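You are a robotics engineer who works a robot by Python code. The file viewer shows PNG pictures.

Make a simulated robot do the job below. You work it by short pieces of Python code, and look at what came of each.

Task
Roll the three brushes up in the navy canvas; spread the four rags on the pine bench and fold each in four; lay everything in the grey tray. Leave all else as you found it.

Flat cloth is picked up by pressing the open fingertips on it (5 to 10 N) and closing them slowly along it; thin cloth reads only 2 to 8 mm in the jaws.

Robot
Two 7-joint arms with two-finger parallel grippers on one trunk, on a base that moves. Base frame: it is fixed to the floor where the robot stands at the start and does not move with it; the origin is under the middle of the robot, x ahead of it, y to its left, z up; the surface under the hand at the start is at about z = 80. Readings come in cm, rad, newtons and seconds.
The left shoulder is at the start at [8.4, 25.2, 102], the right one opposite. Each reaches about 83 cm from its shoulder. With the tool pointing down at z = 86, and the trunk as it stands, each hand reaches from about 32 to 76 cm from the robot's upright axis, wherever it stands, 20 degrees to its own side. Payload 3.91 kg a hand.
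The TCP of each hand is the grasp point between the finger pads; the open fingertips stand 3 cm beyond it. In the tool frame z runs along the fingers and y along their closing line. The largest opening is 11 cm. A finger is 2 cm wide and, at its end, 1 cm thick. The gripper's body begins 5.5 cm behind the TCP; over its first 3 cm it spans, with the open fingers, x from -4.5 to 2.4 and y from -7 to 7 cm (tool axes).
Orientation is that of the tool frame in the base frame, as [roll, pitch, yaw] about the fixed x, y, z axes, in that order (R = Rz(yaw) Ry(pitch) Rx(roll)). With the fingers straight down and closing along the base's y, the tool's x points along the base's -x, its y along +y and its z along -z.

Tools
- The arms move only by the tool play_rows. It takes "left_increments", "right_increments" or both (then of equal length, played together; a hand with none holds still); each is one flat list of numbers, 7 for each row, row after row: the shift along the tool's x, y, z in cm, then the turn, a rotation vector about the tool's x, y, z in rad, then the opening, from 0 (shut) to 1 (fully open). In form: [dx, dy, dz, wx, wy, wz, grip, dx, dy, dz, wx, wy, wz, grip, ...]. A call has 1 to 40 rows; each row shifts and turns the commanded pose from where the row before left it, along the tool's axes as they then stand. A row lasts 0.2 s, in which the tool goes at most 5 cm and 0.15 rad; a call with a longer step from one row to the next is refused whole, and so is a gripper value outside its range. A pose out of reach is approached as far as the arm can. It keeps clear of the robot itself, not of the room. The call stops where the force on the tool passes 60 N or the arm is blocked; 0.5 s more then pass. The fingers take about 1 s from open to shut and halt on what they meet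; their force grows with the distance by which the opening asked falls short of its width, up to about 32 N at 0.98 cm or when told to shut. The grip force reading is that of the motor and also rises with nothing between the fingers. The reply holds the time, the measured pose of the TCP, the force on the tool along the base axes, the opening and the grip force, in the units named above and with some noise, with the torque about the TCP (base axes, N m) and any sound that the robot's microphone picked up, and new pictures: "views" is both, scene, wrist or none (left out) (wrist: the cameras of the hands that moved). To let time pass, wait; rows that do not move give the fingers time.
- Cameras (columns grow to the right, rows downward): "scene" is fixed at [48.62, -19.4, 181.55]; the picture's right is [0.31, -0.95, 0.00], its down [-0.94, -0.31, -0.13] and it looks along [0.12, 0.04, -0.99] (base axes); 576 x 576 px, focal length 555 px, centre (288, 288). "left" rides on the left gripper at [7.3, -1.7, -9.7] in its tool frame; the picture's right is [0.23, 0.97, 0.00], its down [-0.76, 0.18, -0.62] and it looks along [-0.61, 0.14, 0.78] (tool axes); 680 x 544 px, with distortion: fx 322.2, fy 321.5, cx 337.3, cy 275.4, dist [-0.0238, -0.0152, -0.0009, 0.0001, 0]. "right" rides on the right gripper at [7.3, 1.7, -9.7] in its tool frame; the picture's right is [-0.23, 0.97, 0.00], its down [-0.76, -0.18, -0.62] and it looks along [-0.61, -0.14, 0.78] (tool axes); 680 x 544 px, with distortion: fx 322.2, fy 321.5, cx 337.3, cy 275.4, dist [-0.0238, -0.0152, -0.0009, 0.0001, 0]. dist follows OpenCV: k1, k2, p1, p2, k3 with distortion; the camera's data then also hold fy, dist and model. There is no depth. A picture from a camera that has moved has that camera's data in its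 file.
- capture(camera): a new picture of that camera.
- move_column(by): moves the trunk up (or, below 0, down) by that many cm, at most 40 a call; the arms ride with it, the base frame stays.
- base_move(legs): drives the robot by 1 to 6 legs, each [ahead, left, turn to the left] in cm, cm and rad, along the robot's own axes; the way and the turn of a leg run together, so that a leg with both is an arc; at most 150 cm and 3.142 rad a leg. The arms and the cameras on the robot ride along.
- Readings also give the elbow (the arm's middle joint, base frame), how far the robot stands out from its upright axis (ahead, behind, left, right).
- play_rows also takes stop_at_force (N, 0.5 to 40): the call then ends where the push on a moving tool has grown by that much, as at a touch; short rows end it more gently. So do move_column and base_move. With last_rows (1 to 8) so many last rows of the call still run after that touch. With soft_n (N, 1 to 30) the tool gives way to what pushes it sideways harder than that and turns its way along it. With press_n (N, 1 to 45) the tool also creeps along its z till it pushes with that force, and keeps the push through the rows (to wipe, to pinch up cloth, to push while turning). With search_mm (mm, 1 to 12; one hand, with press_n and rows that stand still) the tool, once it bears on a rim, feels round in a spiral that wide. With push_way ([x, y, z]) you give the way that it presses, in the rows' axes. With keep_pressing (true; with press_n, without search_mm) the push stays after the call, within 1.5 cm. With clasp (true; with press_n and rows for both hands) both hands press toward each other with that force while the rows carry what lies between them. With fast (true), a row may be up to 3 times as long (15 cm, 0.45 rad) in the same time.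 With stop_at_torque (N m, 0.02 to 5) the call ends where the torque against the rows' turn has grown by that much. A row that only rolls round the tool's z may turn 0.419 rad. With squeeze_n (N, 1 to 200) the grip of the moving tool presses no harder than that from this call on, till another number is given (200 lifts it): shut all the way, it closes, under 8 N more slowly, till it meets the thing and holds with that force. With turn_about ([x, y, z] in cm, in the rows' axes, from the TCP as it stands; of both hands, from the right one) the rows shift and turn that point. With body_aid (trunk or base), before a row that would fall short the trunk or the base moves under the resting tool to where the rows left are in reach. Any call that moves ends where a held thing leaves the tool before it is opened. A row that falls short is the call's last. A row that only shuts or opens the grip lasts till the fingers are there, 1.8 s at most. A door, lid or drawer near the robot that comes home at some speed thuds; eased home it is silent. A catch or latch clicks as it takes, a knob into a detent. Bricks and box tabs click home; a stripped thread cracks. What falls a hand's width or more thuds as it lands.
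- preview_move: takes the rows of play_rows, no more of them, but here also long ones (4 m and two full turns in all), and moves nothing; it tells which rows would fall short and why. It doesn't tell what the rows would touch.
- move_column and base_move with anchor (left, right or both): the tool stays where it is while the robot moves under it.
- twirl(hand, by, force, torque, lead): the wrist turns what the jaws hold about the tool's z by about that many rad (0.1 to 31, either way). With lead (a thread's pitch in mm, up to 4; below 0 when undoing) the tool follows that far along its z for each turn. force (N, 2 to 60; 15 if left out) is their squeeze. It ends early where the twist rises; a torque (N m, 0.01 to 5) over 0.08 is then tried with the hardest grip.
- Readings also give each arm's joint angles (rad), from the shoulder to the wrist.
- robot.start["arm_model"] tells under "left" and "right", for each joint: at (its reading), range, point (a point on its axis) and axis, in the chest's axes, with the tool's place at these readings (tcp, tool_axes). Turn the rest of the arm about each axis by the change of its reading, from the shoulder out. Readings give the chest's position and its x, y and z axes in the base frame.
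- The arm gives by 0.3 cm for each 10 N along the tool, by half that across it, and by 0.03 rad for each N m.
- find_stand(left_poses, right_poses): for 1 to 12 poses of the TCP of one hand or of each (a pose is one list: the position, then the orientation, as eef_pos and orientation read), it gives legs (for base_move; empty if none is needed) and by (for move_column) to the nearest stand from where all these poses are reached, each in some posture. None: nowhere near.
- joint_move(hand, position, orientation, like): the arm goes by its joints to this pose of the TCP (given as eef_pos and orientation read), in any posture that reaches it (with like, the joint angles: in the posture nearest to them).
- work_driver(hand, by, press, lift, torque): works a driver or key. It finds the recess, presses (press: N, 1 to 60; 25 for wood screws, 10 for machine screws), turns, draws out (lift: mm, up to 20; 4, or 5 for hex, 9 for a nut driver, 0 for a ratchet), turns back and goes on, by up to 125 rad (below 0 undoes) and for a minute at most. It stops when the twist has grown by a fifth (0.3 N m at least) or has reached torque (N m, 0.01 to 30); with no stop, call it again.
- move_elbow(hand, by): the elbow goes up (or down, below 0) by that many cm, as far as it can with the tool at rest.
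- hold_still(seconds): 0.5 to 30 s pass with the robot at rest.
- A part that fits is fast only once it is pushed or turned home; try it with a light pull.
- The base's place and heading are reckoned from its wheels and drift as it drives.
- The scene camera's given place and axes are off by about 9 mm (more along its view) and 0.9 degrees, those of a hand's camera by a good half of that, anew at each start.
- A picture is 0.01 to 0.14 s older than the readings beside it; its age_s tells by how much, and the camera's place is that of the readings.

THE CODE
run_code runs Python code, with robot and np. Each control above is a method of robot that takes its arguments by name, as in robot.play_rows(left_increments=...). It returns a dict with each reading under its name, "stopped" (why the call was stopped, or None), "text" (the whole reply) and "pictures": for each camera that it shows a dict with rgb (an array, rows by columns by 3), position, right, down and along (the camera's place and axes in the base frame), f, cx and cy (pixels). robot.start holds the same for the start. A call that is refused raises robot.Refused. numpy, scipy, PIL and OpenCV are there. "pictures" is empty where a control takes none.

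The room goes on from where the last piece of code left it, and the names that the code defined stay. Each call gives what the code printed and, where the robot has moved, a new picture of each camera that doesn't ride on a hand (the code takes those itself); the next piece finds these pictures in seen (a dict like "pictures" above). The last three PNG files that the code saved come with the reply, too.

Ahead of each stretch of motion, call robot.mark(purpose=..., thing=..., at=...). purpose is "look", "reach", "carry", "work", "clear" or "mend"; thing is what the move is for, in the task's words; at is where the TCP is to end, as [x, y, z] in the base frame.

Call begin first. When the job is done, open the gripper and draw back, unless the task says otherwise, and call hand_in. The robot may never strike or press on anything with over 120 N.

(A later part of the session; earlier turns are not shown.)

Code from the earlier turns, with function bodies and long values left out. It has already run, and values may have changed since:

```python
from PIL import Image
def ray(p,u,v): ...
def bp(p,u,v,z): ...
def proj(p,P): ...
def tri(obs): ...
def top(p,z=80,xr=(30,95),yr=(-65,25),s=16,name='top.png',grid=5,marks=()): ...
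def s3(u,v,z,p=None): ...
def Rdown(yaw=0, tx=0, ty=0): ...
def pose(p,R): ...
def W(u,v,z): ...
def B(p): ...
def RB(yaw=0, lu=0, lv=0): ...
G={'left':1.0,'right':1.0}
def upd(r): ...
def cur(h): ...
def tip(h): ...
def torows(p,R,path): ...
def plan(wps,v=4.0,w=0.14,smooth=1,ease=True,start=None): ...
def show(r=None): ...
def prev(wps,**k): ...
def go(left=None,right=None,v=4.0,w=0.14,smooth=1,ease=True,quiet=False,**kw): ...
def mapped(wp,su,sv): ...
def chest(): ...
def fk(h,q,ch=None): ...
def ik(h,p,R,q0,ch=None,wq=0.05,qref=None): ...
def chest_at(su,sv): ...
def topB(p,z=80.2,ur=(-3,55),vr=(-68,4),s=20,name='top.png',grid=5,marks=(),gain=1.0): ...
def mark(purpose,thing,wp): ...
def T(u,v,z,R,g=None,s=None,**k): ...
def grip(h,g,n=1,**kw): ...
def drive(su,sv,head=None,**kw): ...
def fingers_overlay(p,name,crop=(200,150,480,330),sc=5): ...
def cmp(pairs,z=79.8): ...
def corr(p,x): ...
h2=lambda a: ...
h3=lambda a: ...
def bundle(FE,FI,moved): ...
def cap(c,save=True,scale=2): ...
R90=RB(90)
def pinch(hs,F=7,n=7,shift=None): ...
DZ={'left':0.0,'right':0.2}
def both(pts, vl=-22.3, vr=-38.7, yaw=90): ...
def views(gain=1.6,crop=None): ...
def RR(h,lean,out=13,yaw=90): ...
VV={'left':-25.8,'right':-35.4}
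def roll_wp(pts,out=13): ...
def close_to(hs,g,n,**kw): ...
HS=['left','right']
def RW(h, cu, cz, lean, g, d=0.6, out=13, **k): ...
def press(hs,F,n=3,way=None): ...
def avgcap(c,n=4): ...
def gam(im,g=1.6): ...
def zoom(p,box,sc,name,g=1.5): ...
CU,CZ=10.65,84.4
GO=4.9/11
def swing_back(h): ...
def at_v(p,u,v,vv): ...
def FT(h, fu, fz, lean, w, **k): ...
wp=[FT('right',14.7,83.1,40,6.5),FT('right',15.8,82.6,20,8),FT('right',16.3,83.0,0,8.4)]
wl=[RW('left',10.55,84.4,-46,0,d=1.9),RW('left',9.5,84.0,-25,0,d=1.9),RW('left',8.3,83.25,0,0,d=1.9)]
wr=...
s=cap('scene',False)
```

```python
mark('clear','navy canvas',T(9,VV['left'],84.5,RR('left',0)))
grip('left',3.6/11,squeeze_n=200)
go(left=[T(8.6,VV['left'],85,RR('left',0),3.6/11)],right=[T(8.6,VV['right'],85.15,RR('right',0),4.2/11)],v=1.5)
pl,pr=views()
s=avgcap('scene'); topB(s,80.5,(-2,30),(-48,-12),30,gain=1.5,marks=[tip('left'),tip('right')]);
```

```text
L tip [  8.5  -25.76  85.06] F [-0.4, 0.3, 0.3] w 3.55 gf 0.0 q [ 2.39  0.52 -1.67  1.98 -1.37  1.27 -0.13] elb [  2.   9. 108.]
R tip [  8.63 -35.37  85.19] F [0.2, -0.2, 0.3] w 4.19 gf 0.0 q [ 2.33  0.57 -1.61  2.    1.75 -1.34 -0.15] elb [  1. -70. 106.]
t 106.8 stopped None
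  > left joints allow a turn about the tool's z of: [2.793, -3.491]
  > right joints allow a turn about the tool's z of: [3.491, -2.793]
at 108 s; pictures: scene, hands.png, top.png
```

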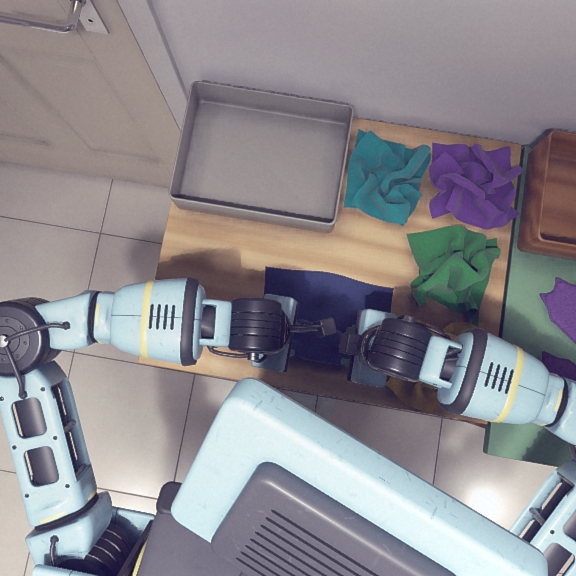

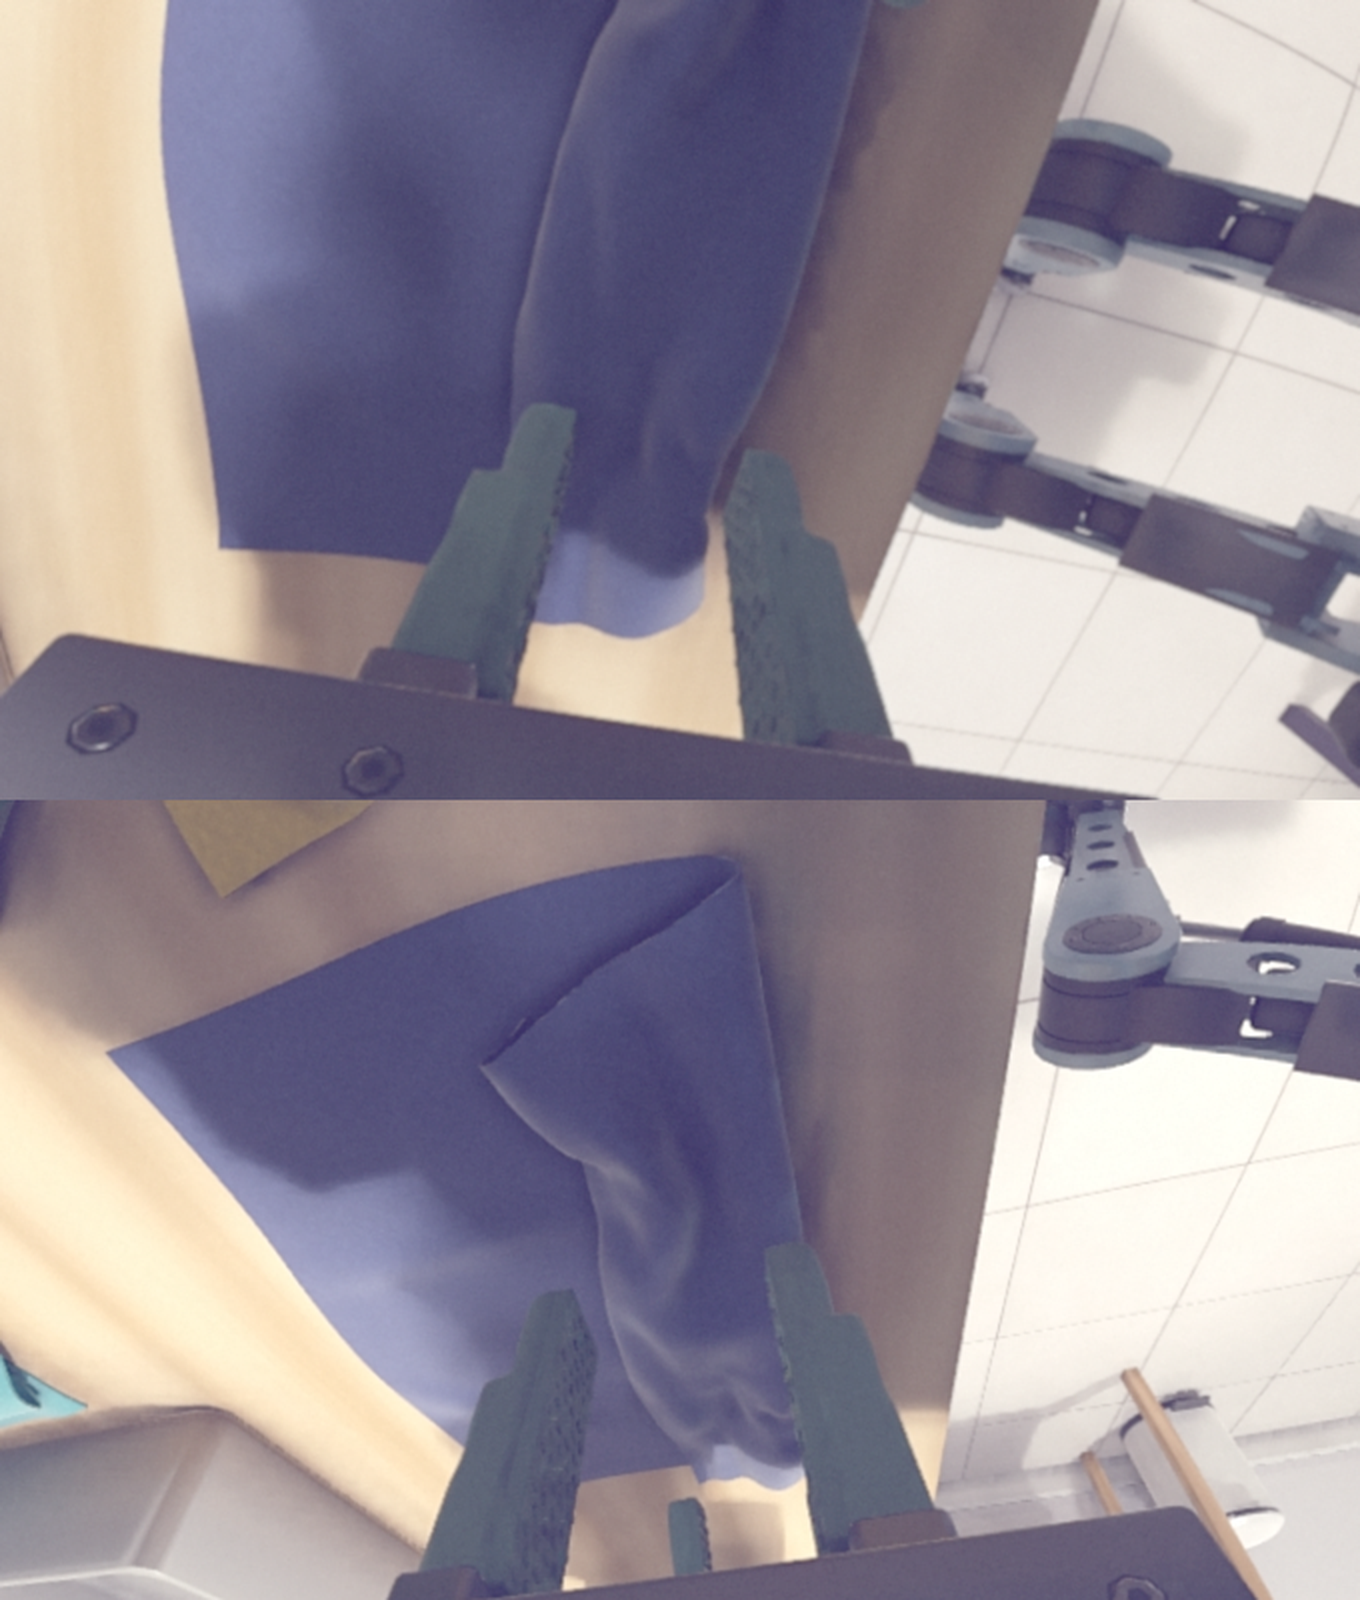

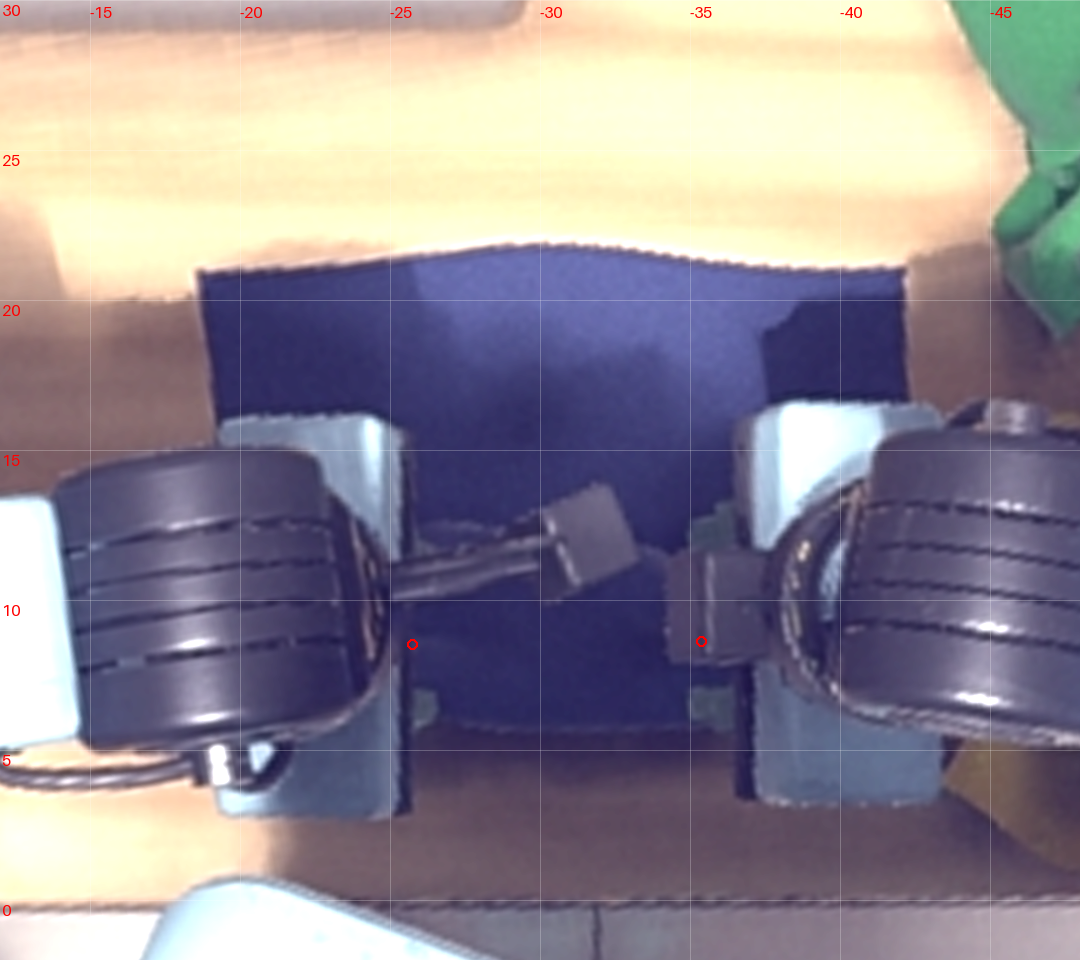

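```python
DZ['right']=0.2
wp=both([(19,84,0,0.26),(19.1,80.35,0,0.26,1.5)])
mark('reach','navy canvas',wp['left'][-1])
go(**wp,v=3)
def pinch(hs,F=7,n=6,shift=None,nw=2):
    a={}
    for h in hs:
        rows=[0,0,0,0,0,0,float(G[h])]*nw; d=np.zeros(3) if not shift or h not in shift else cur(h)[1].inv().apply(W(*shift[h],0)-W(0,0,0))/n
        for k in range(1,n+1): rows+=[float(d[0]),float(d[1]),0,0,0,0,float(G[h]*(1-k/n))]
        a[h+'_increments']=rows+[0,0,0,0,0,0,0.]
    r=upd(robot.play_rows(**a,press_n=F,squeeze_n=200)); show(r)
    for h in hs: G[h]=0.
    return r
pl,pr=views()
s=avgcap('scene'); topB(s,80.5,(-2,30),(-48,-12),30,gain=1.5,marks=[tip('left'),tip('right')]);
```

```text
L tip [ 19.12 -22.29  80.39] F [-0.8, 0.4, 0.4] w 2.85 gf 0.1 q [ 2.33  0.36 -1.77  1.53 -1.43  1.44 -0.43] elb [  4.   4. 106.]
R tip [ 19.12 -38.69  80.52] F [0.1, -0.1, 0.3] w 2.9 gf 0.0 q [ 2.29  0.4  -1.71  1.55  1.68 -1.48 -0.43] elb [  4. -65. 105.]
t 109.7 stopped None
  > left joints allow a turn about the tool's z of: [2.443, -3.491]
  > right joints allow a turn about the tool's z of: [3.491, -2.443]
at 110 s; pictures: scene, hands.png, top.png
```

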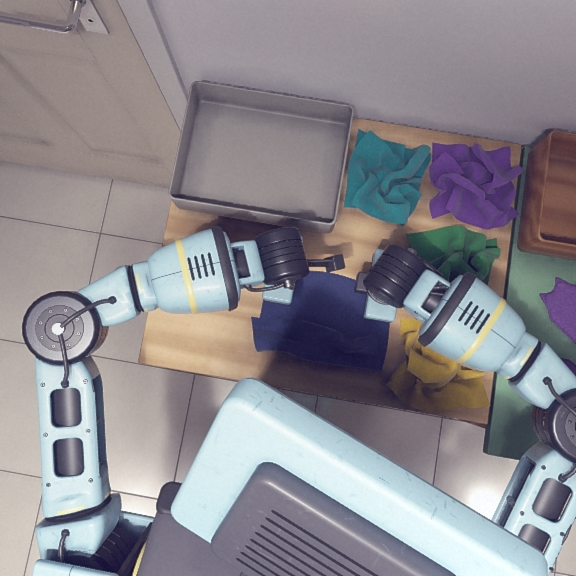

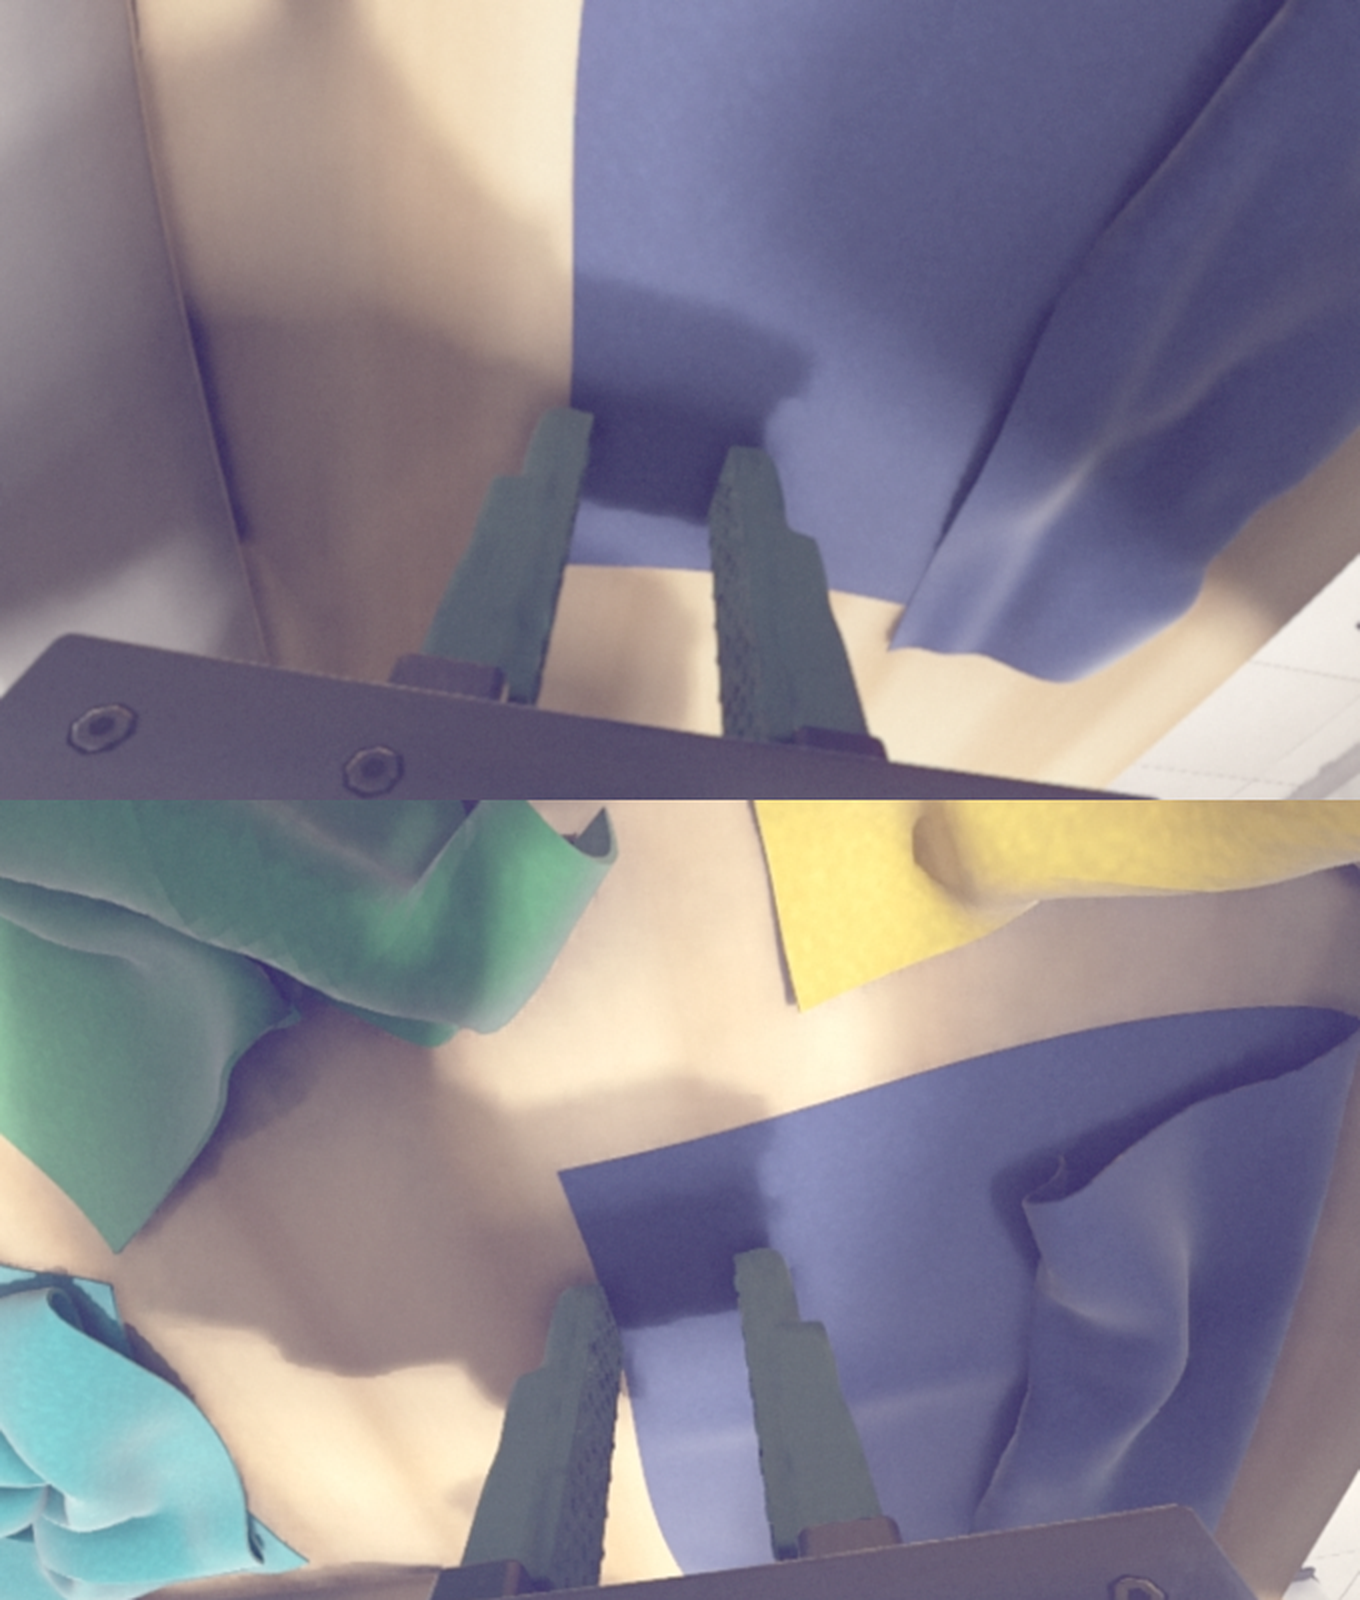

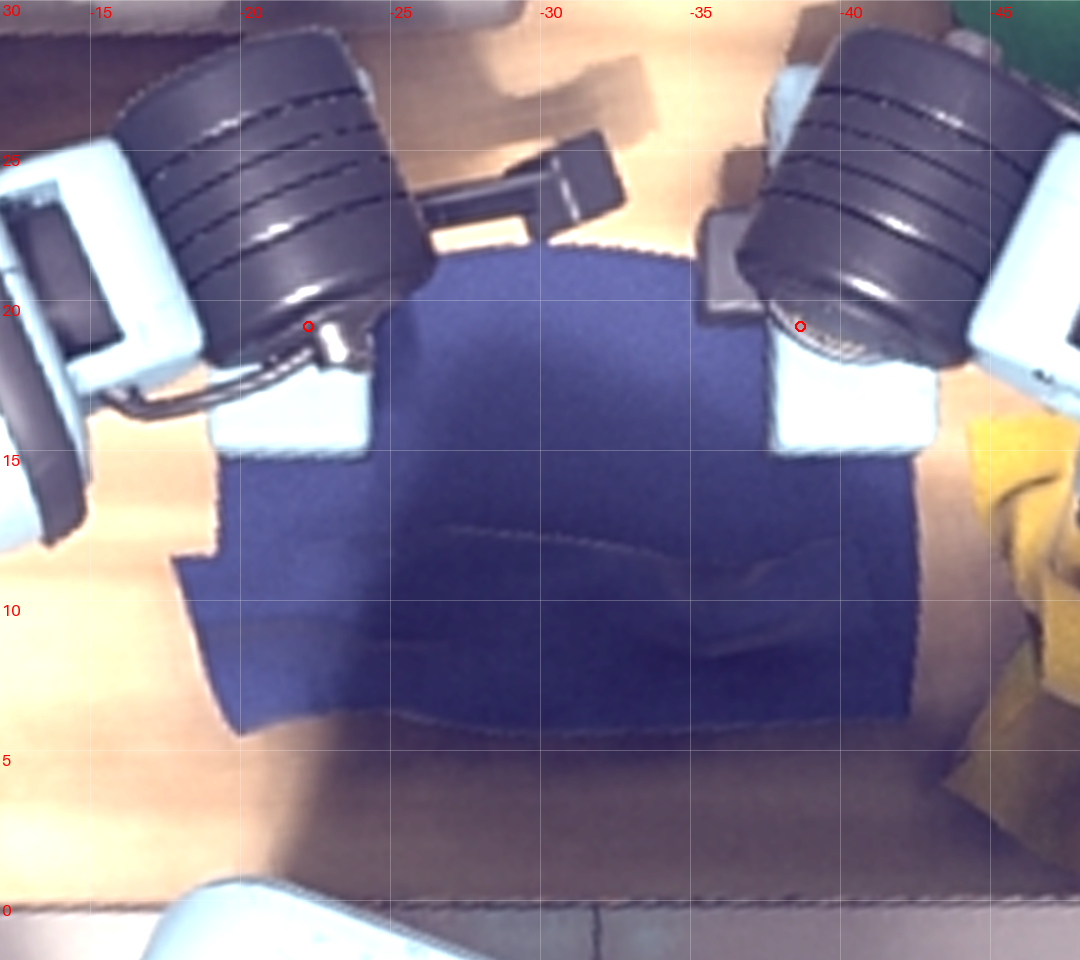

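```python
def stretch(im,lo,hi): return (np.clip((im.astype(float)-lo)/(hi-lo),0,1)*255).astype('uint8')
s8=avgcap('scene',10); im=topB(s8,80.8,(2,16),(-45,-16),45,name=None); Image.fromarray(stretch(im[...,2],45,125)).save('z1.png')
pinch(HS)
pl,pr=views()
```

```text
L tip [ 19.07 -22.36  79.76] F [0.5, -0.9, 7.9] w 0.16 gf 31.9 q [ 2.31  0.35 -1.77  1.53 -1.44  1.43 -0.43] elb [  4.   4. 106.]
R tip [ 19.04 -38.6   79.98] F [0.1, 0.8, 8.2] w 0.16 gf 32.2 q [ 2.28  0.4  -1.71  1.55  1.67 -1.47 -0.43] elb [  4. -65. 105.]
t 112.8 stopped None
  > left joints allow a turn about the tool's z of: [2.443, -3.491]
  > right joints allow a turn about the tool's z of: [3.491, -2.443]
at 113 s; pictures: scene, z1.png, hands.png
```

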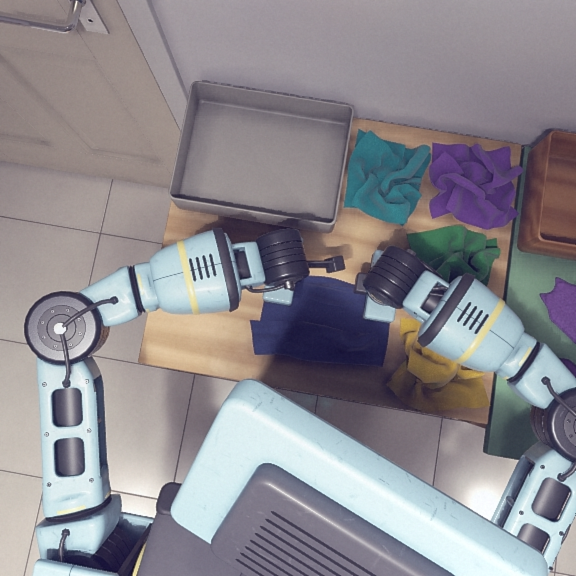

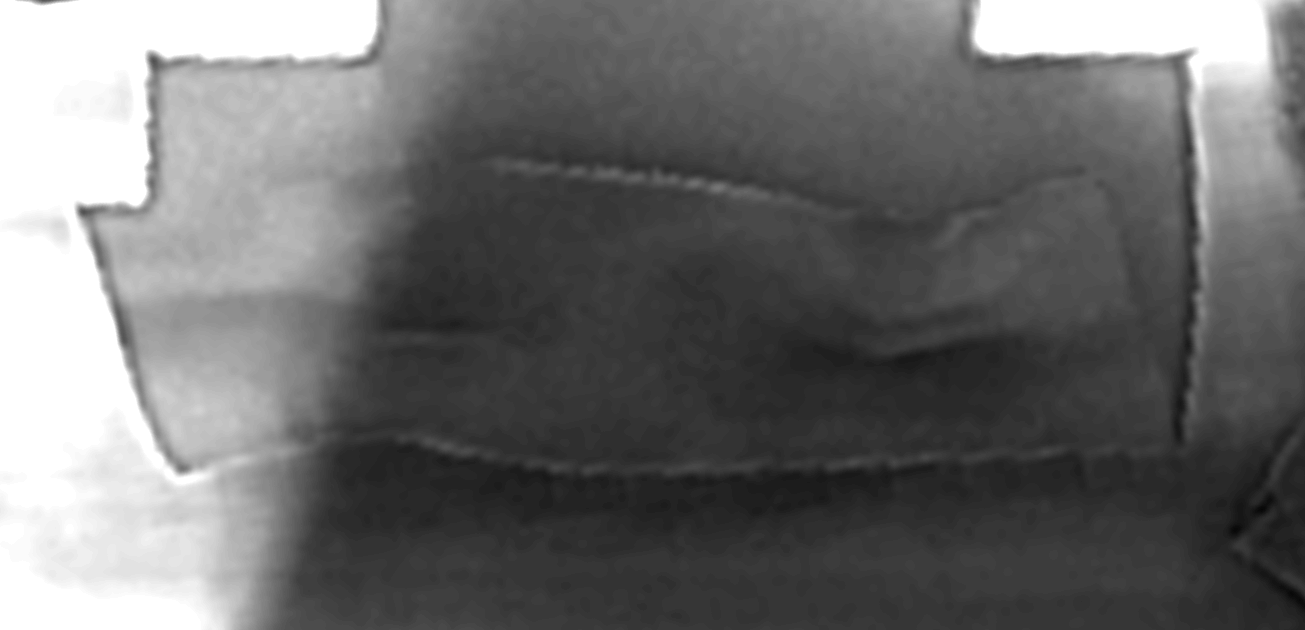

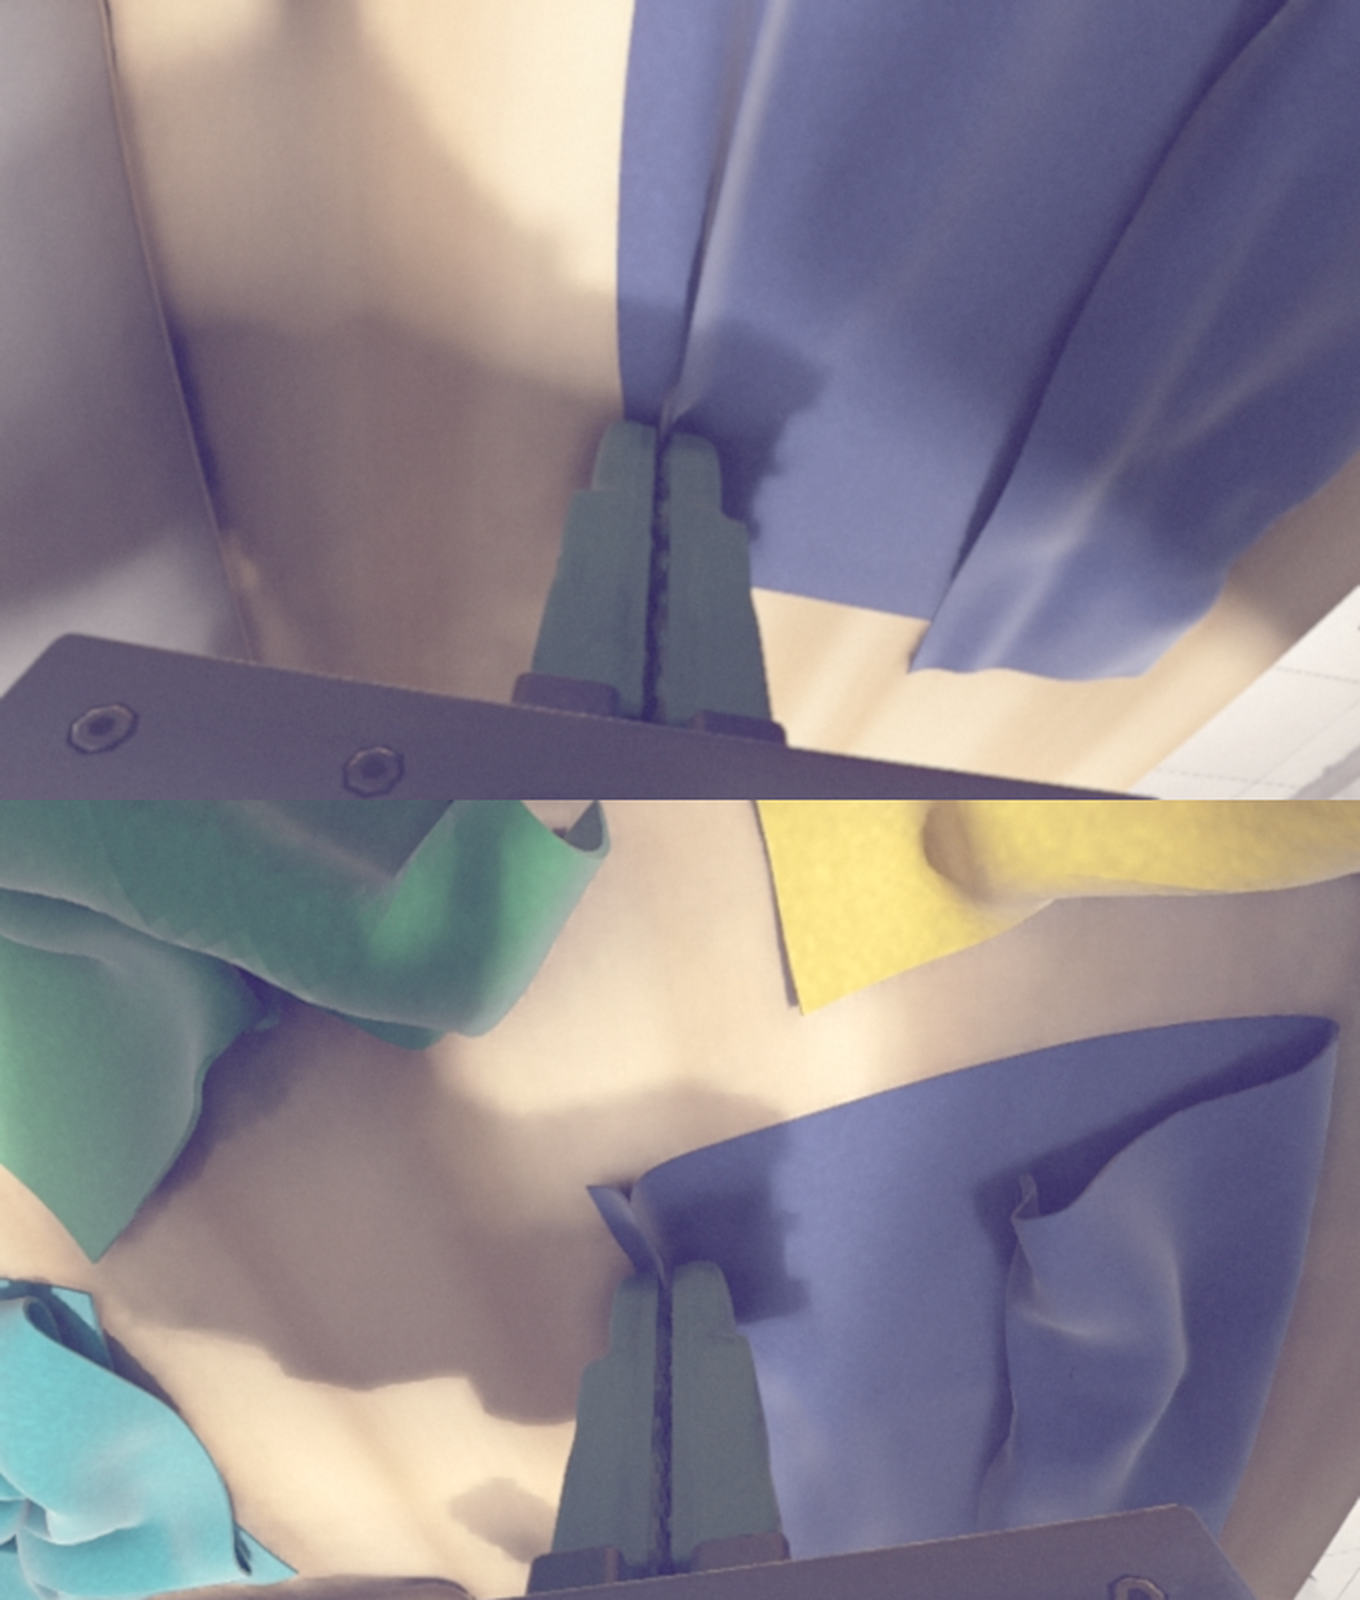

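```python
wp=both([(20.6,81.4,0,0),(19.3,84.4,0,0),(16,87.2,-4,0),(11.8,87.8,-12,0),(8,85.8,-22,0),(5.6,82.4,-30,0)])
print(prev(wp))
mark('work','navy canvas',wp['left'][-1])
go(**wp,v=1.6,w=0.1)
pl,pr=views()
s=avgcap('scene'); topB(s,80.8,(-2,30),(-48,-12),30,gain=1.5,marks=[tip('left'),tip('right')]);
```

```text
every row is in reach
L tip [  5.62 -22.35  82.07] F [-0.5, -1.1, 0.3] w 0.18 gf 30.8 q [ 2.48  0.41 -1.86  2.4  -1.98  1.47  0.47] elb [  2.   6. 111.]
R tip [  5.67 -38.7   82.2 ] F [-0.2, 0.9, 0.4] w 0.16 gf 32.0 q [ 2.42  0.47 -1.81  2.43  1.13 -1.53  0.42] elb [  2. -68. 109.]
t 117.2 stopped None
  > left joints allow a turn about the tool's z of: [3.665, -2.793]
  > right joints allow a turn about the tool's z of: [2.793, -3.665]
at 118 s; pictures: scene, hands.png, top.png
```

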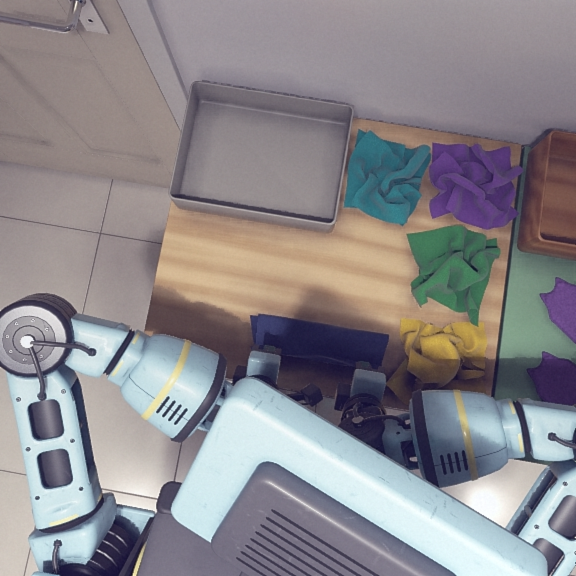

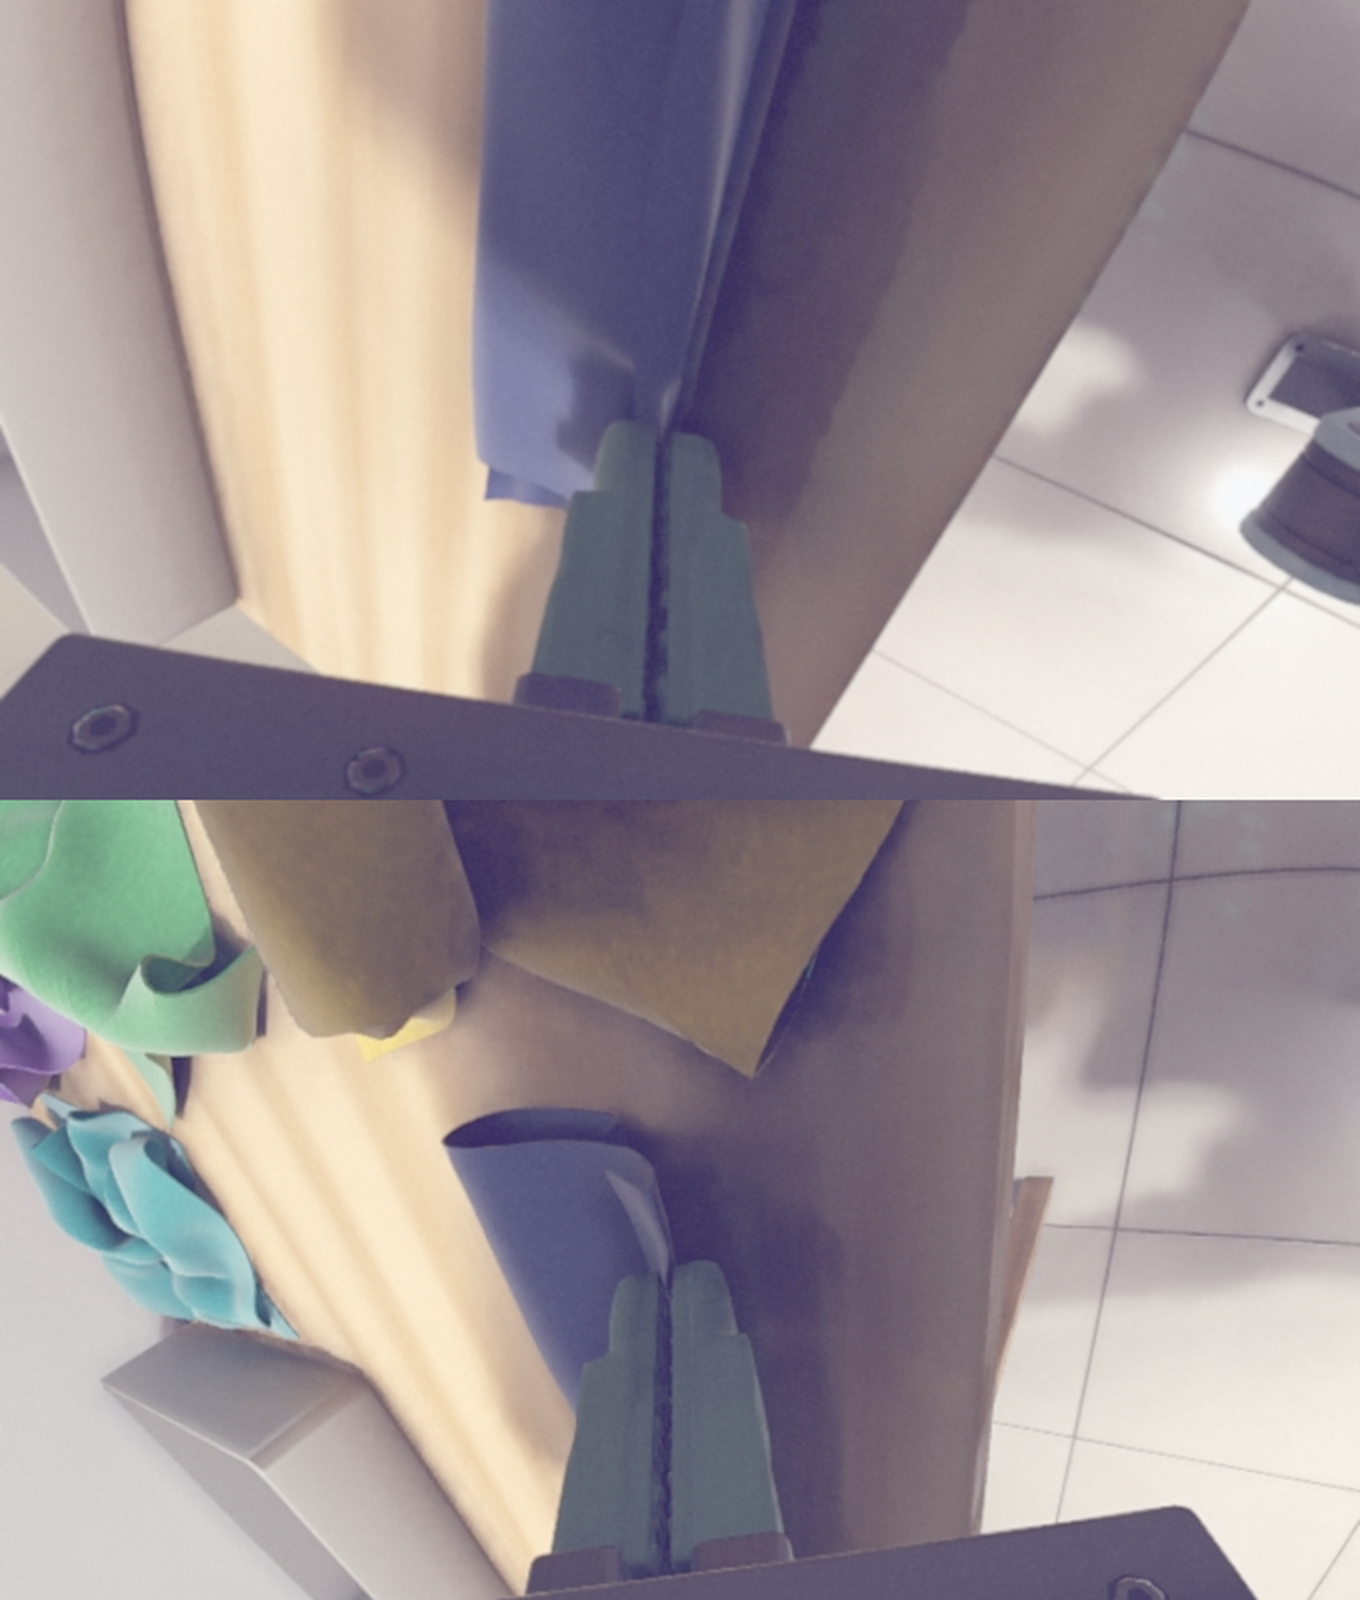

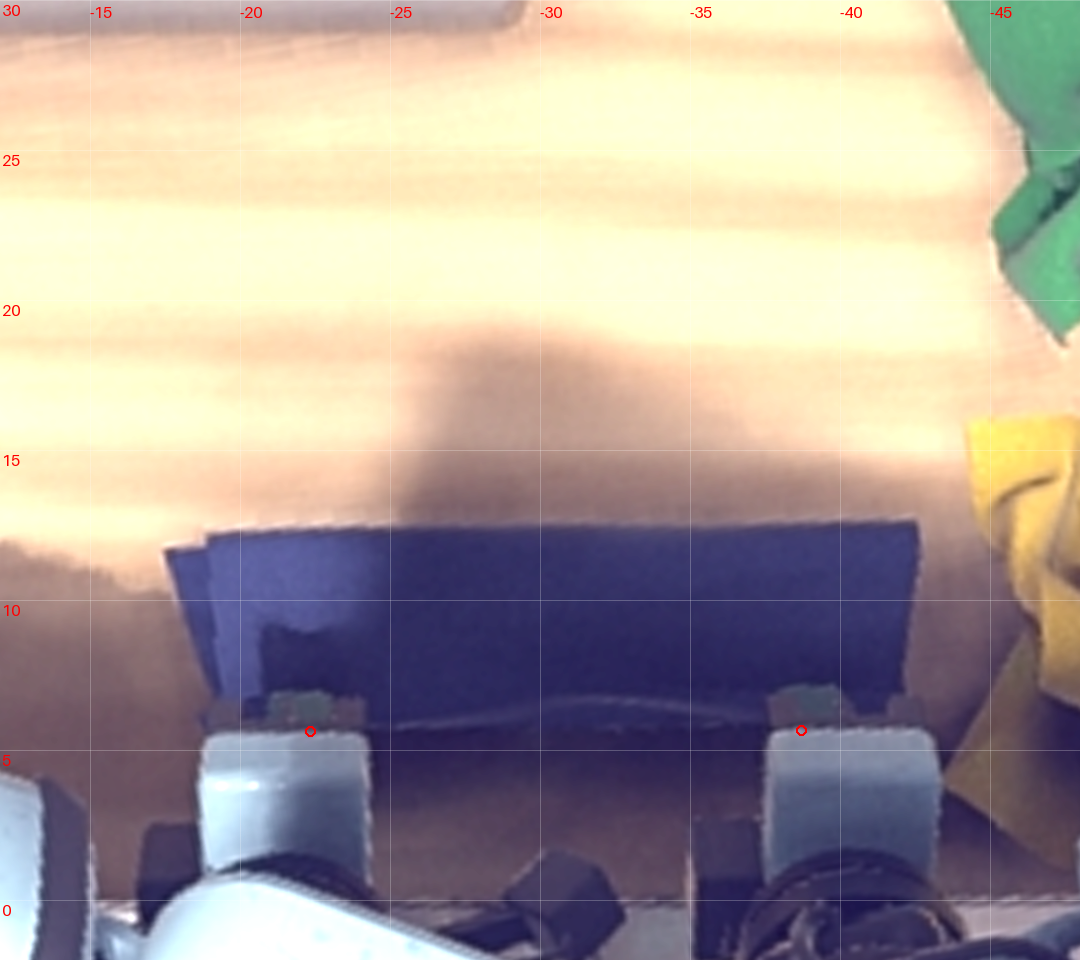

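```python
pr=avgcap('right',8); pl=avgcap('left',8)
Image.fromarray(stretch(pr['rgb'],20,130)).crop((200,130,380,260)).resize((1440,1040),Image.BICUBIC).save('z1.png')
im=topB(pr,79.9,(0,16),(-46,-30),60,name=None); I=Image.fromarray(stretch(im,20,130)); I.save('z2.png')
im=topB(s,80.3,(0,16),(-24,-14),60,name=None); Image.fromarray(stretch(im,20,160)).save('z3.png')
```

```text
at 122 s; pictures: z1.png, z2.png, z3.png
```

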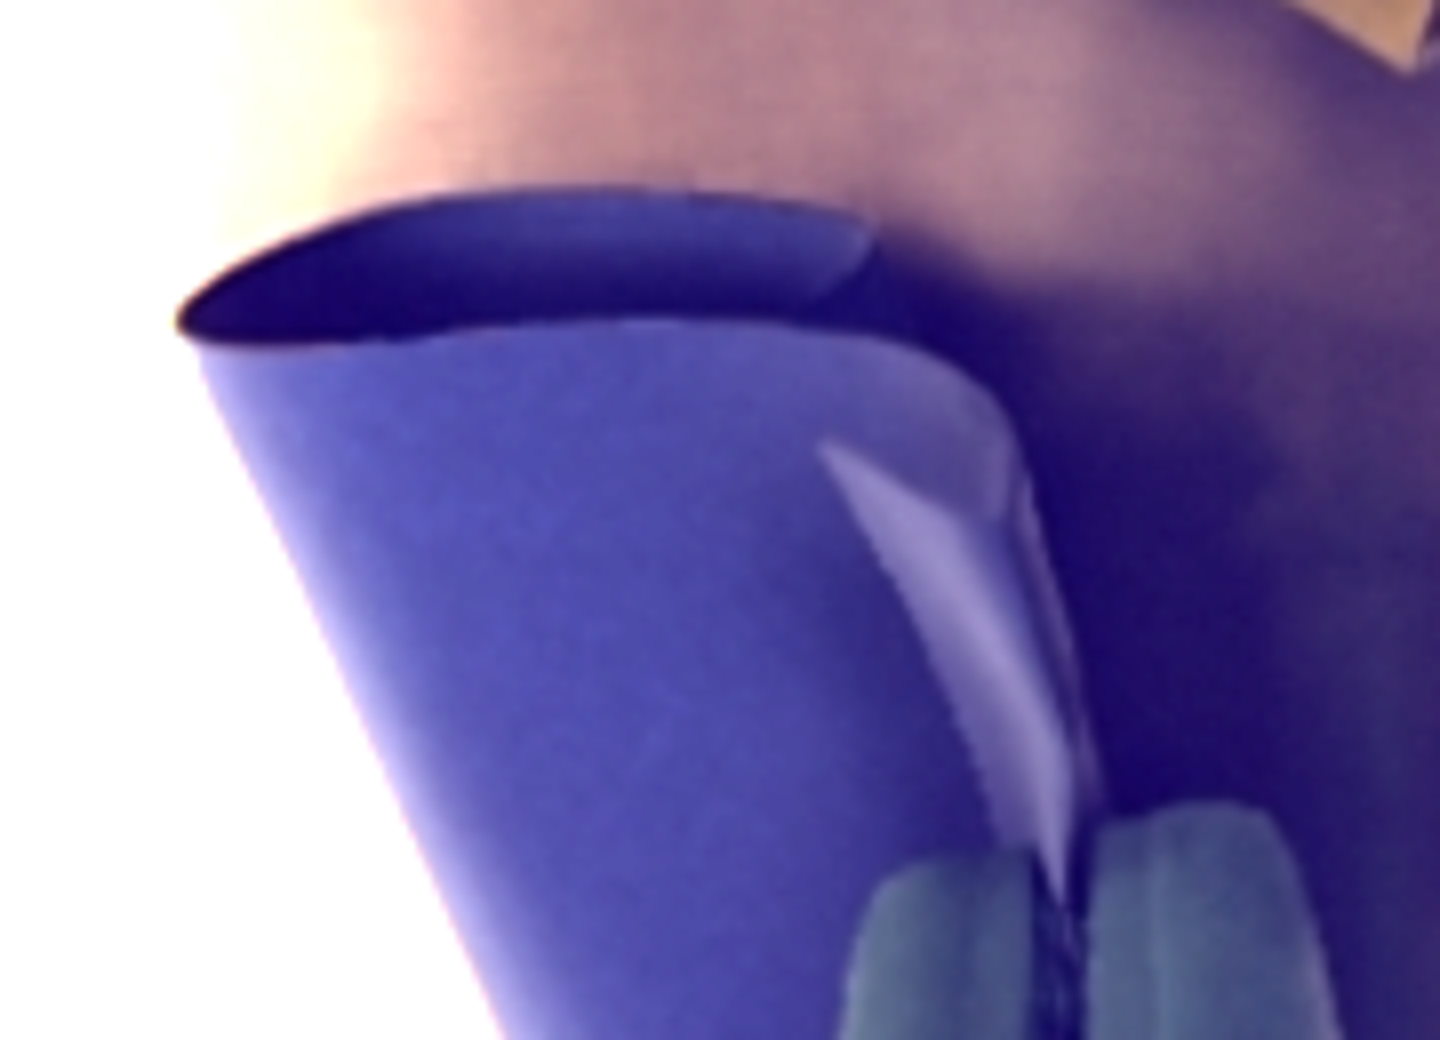

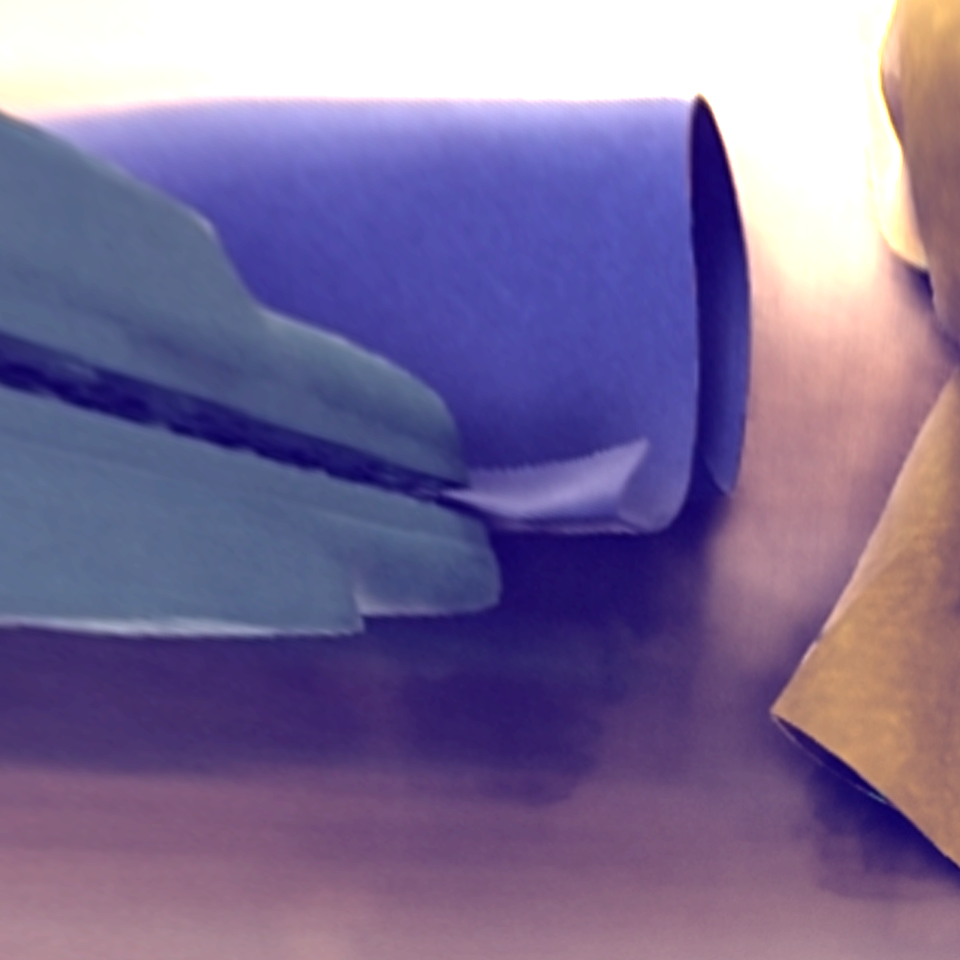

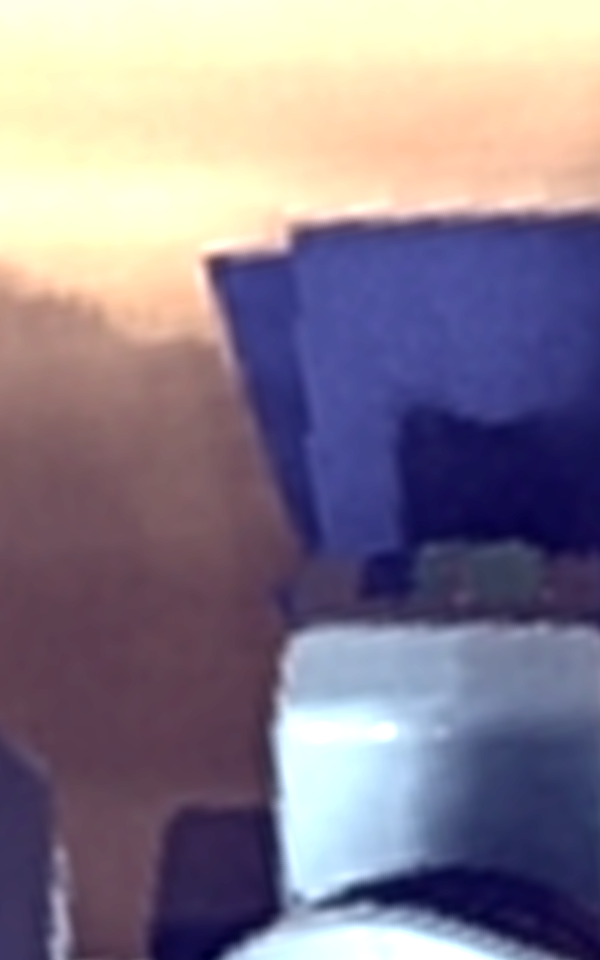

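```python
wp=both([(4.3,81.25,-30,0)]); go(**wp,v=0.7,quiet=True)
mark('clear','navy canvas',T(8,-24,85,R90))
grip(HS,0.16)
wp=both([(3.4,82.6,-24,0.2),(3.6,84.5,-12,0.4)]); 
w2=roll_wp([(9.2,85,0,0.6)])
go(left=wp['left']+w2['left'],right=wp['right']+w2['right'],v=1.6,w=0.12)
pl,pr=views()
s=avgcap('scene'); topB(s,80.8,(-2,30),(-48,-12),30,gain=1.5,marks=[tip('left'),tip('right')]);
```

```text
L tip [  9.18 -25.76  85.1 ] F [-0.4, 0.3, 0.5] w 6.62 gf 0.0 q [ 2.36  0.52 -1.64  1.96 -1.39  1.3  -0.14] elb [  2.   9. 107.]
R tip [  9.21 -35.33  85.22] F [0.0, -0.2, 0.0] w 6.61 gf 0.0 q [ 2.32  0.56 -1.59  1.97  1.74 -1.36 -0.15] elb [  2. -70. 106.]
t 129.0 stopped None
  > left joints allow a turn about the tool's z of: [2.793, -3.491]
  > right joints allow a turn about the tool's z of: [3.491, -2.793]
at 129 s; pictures: scene, hands.png, top.png
```

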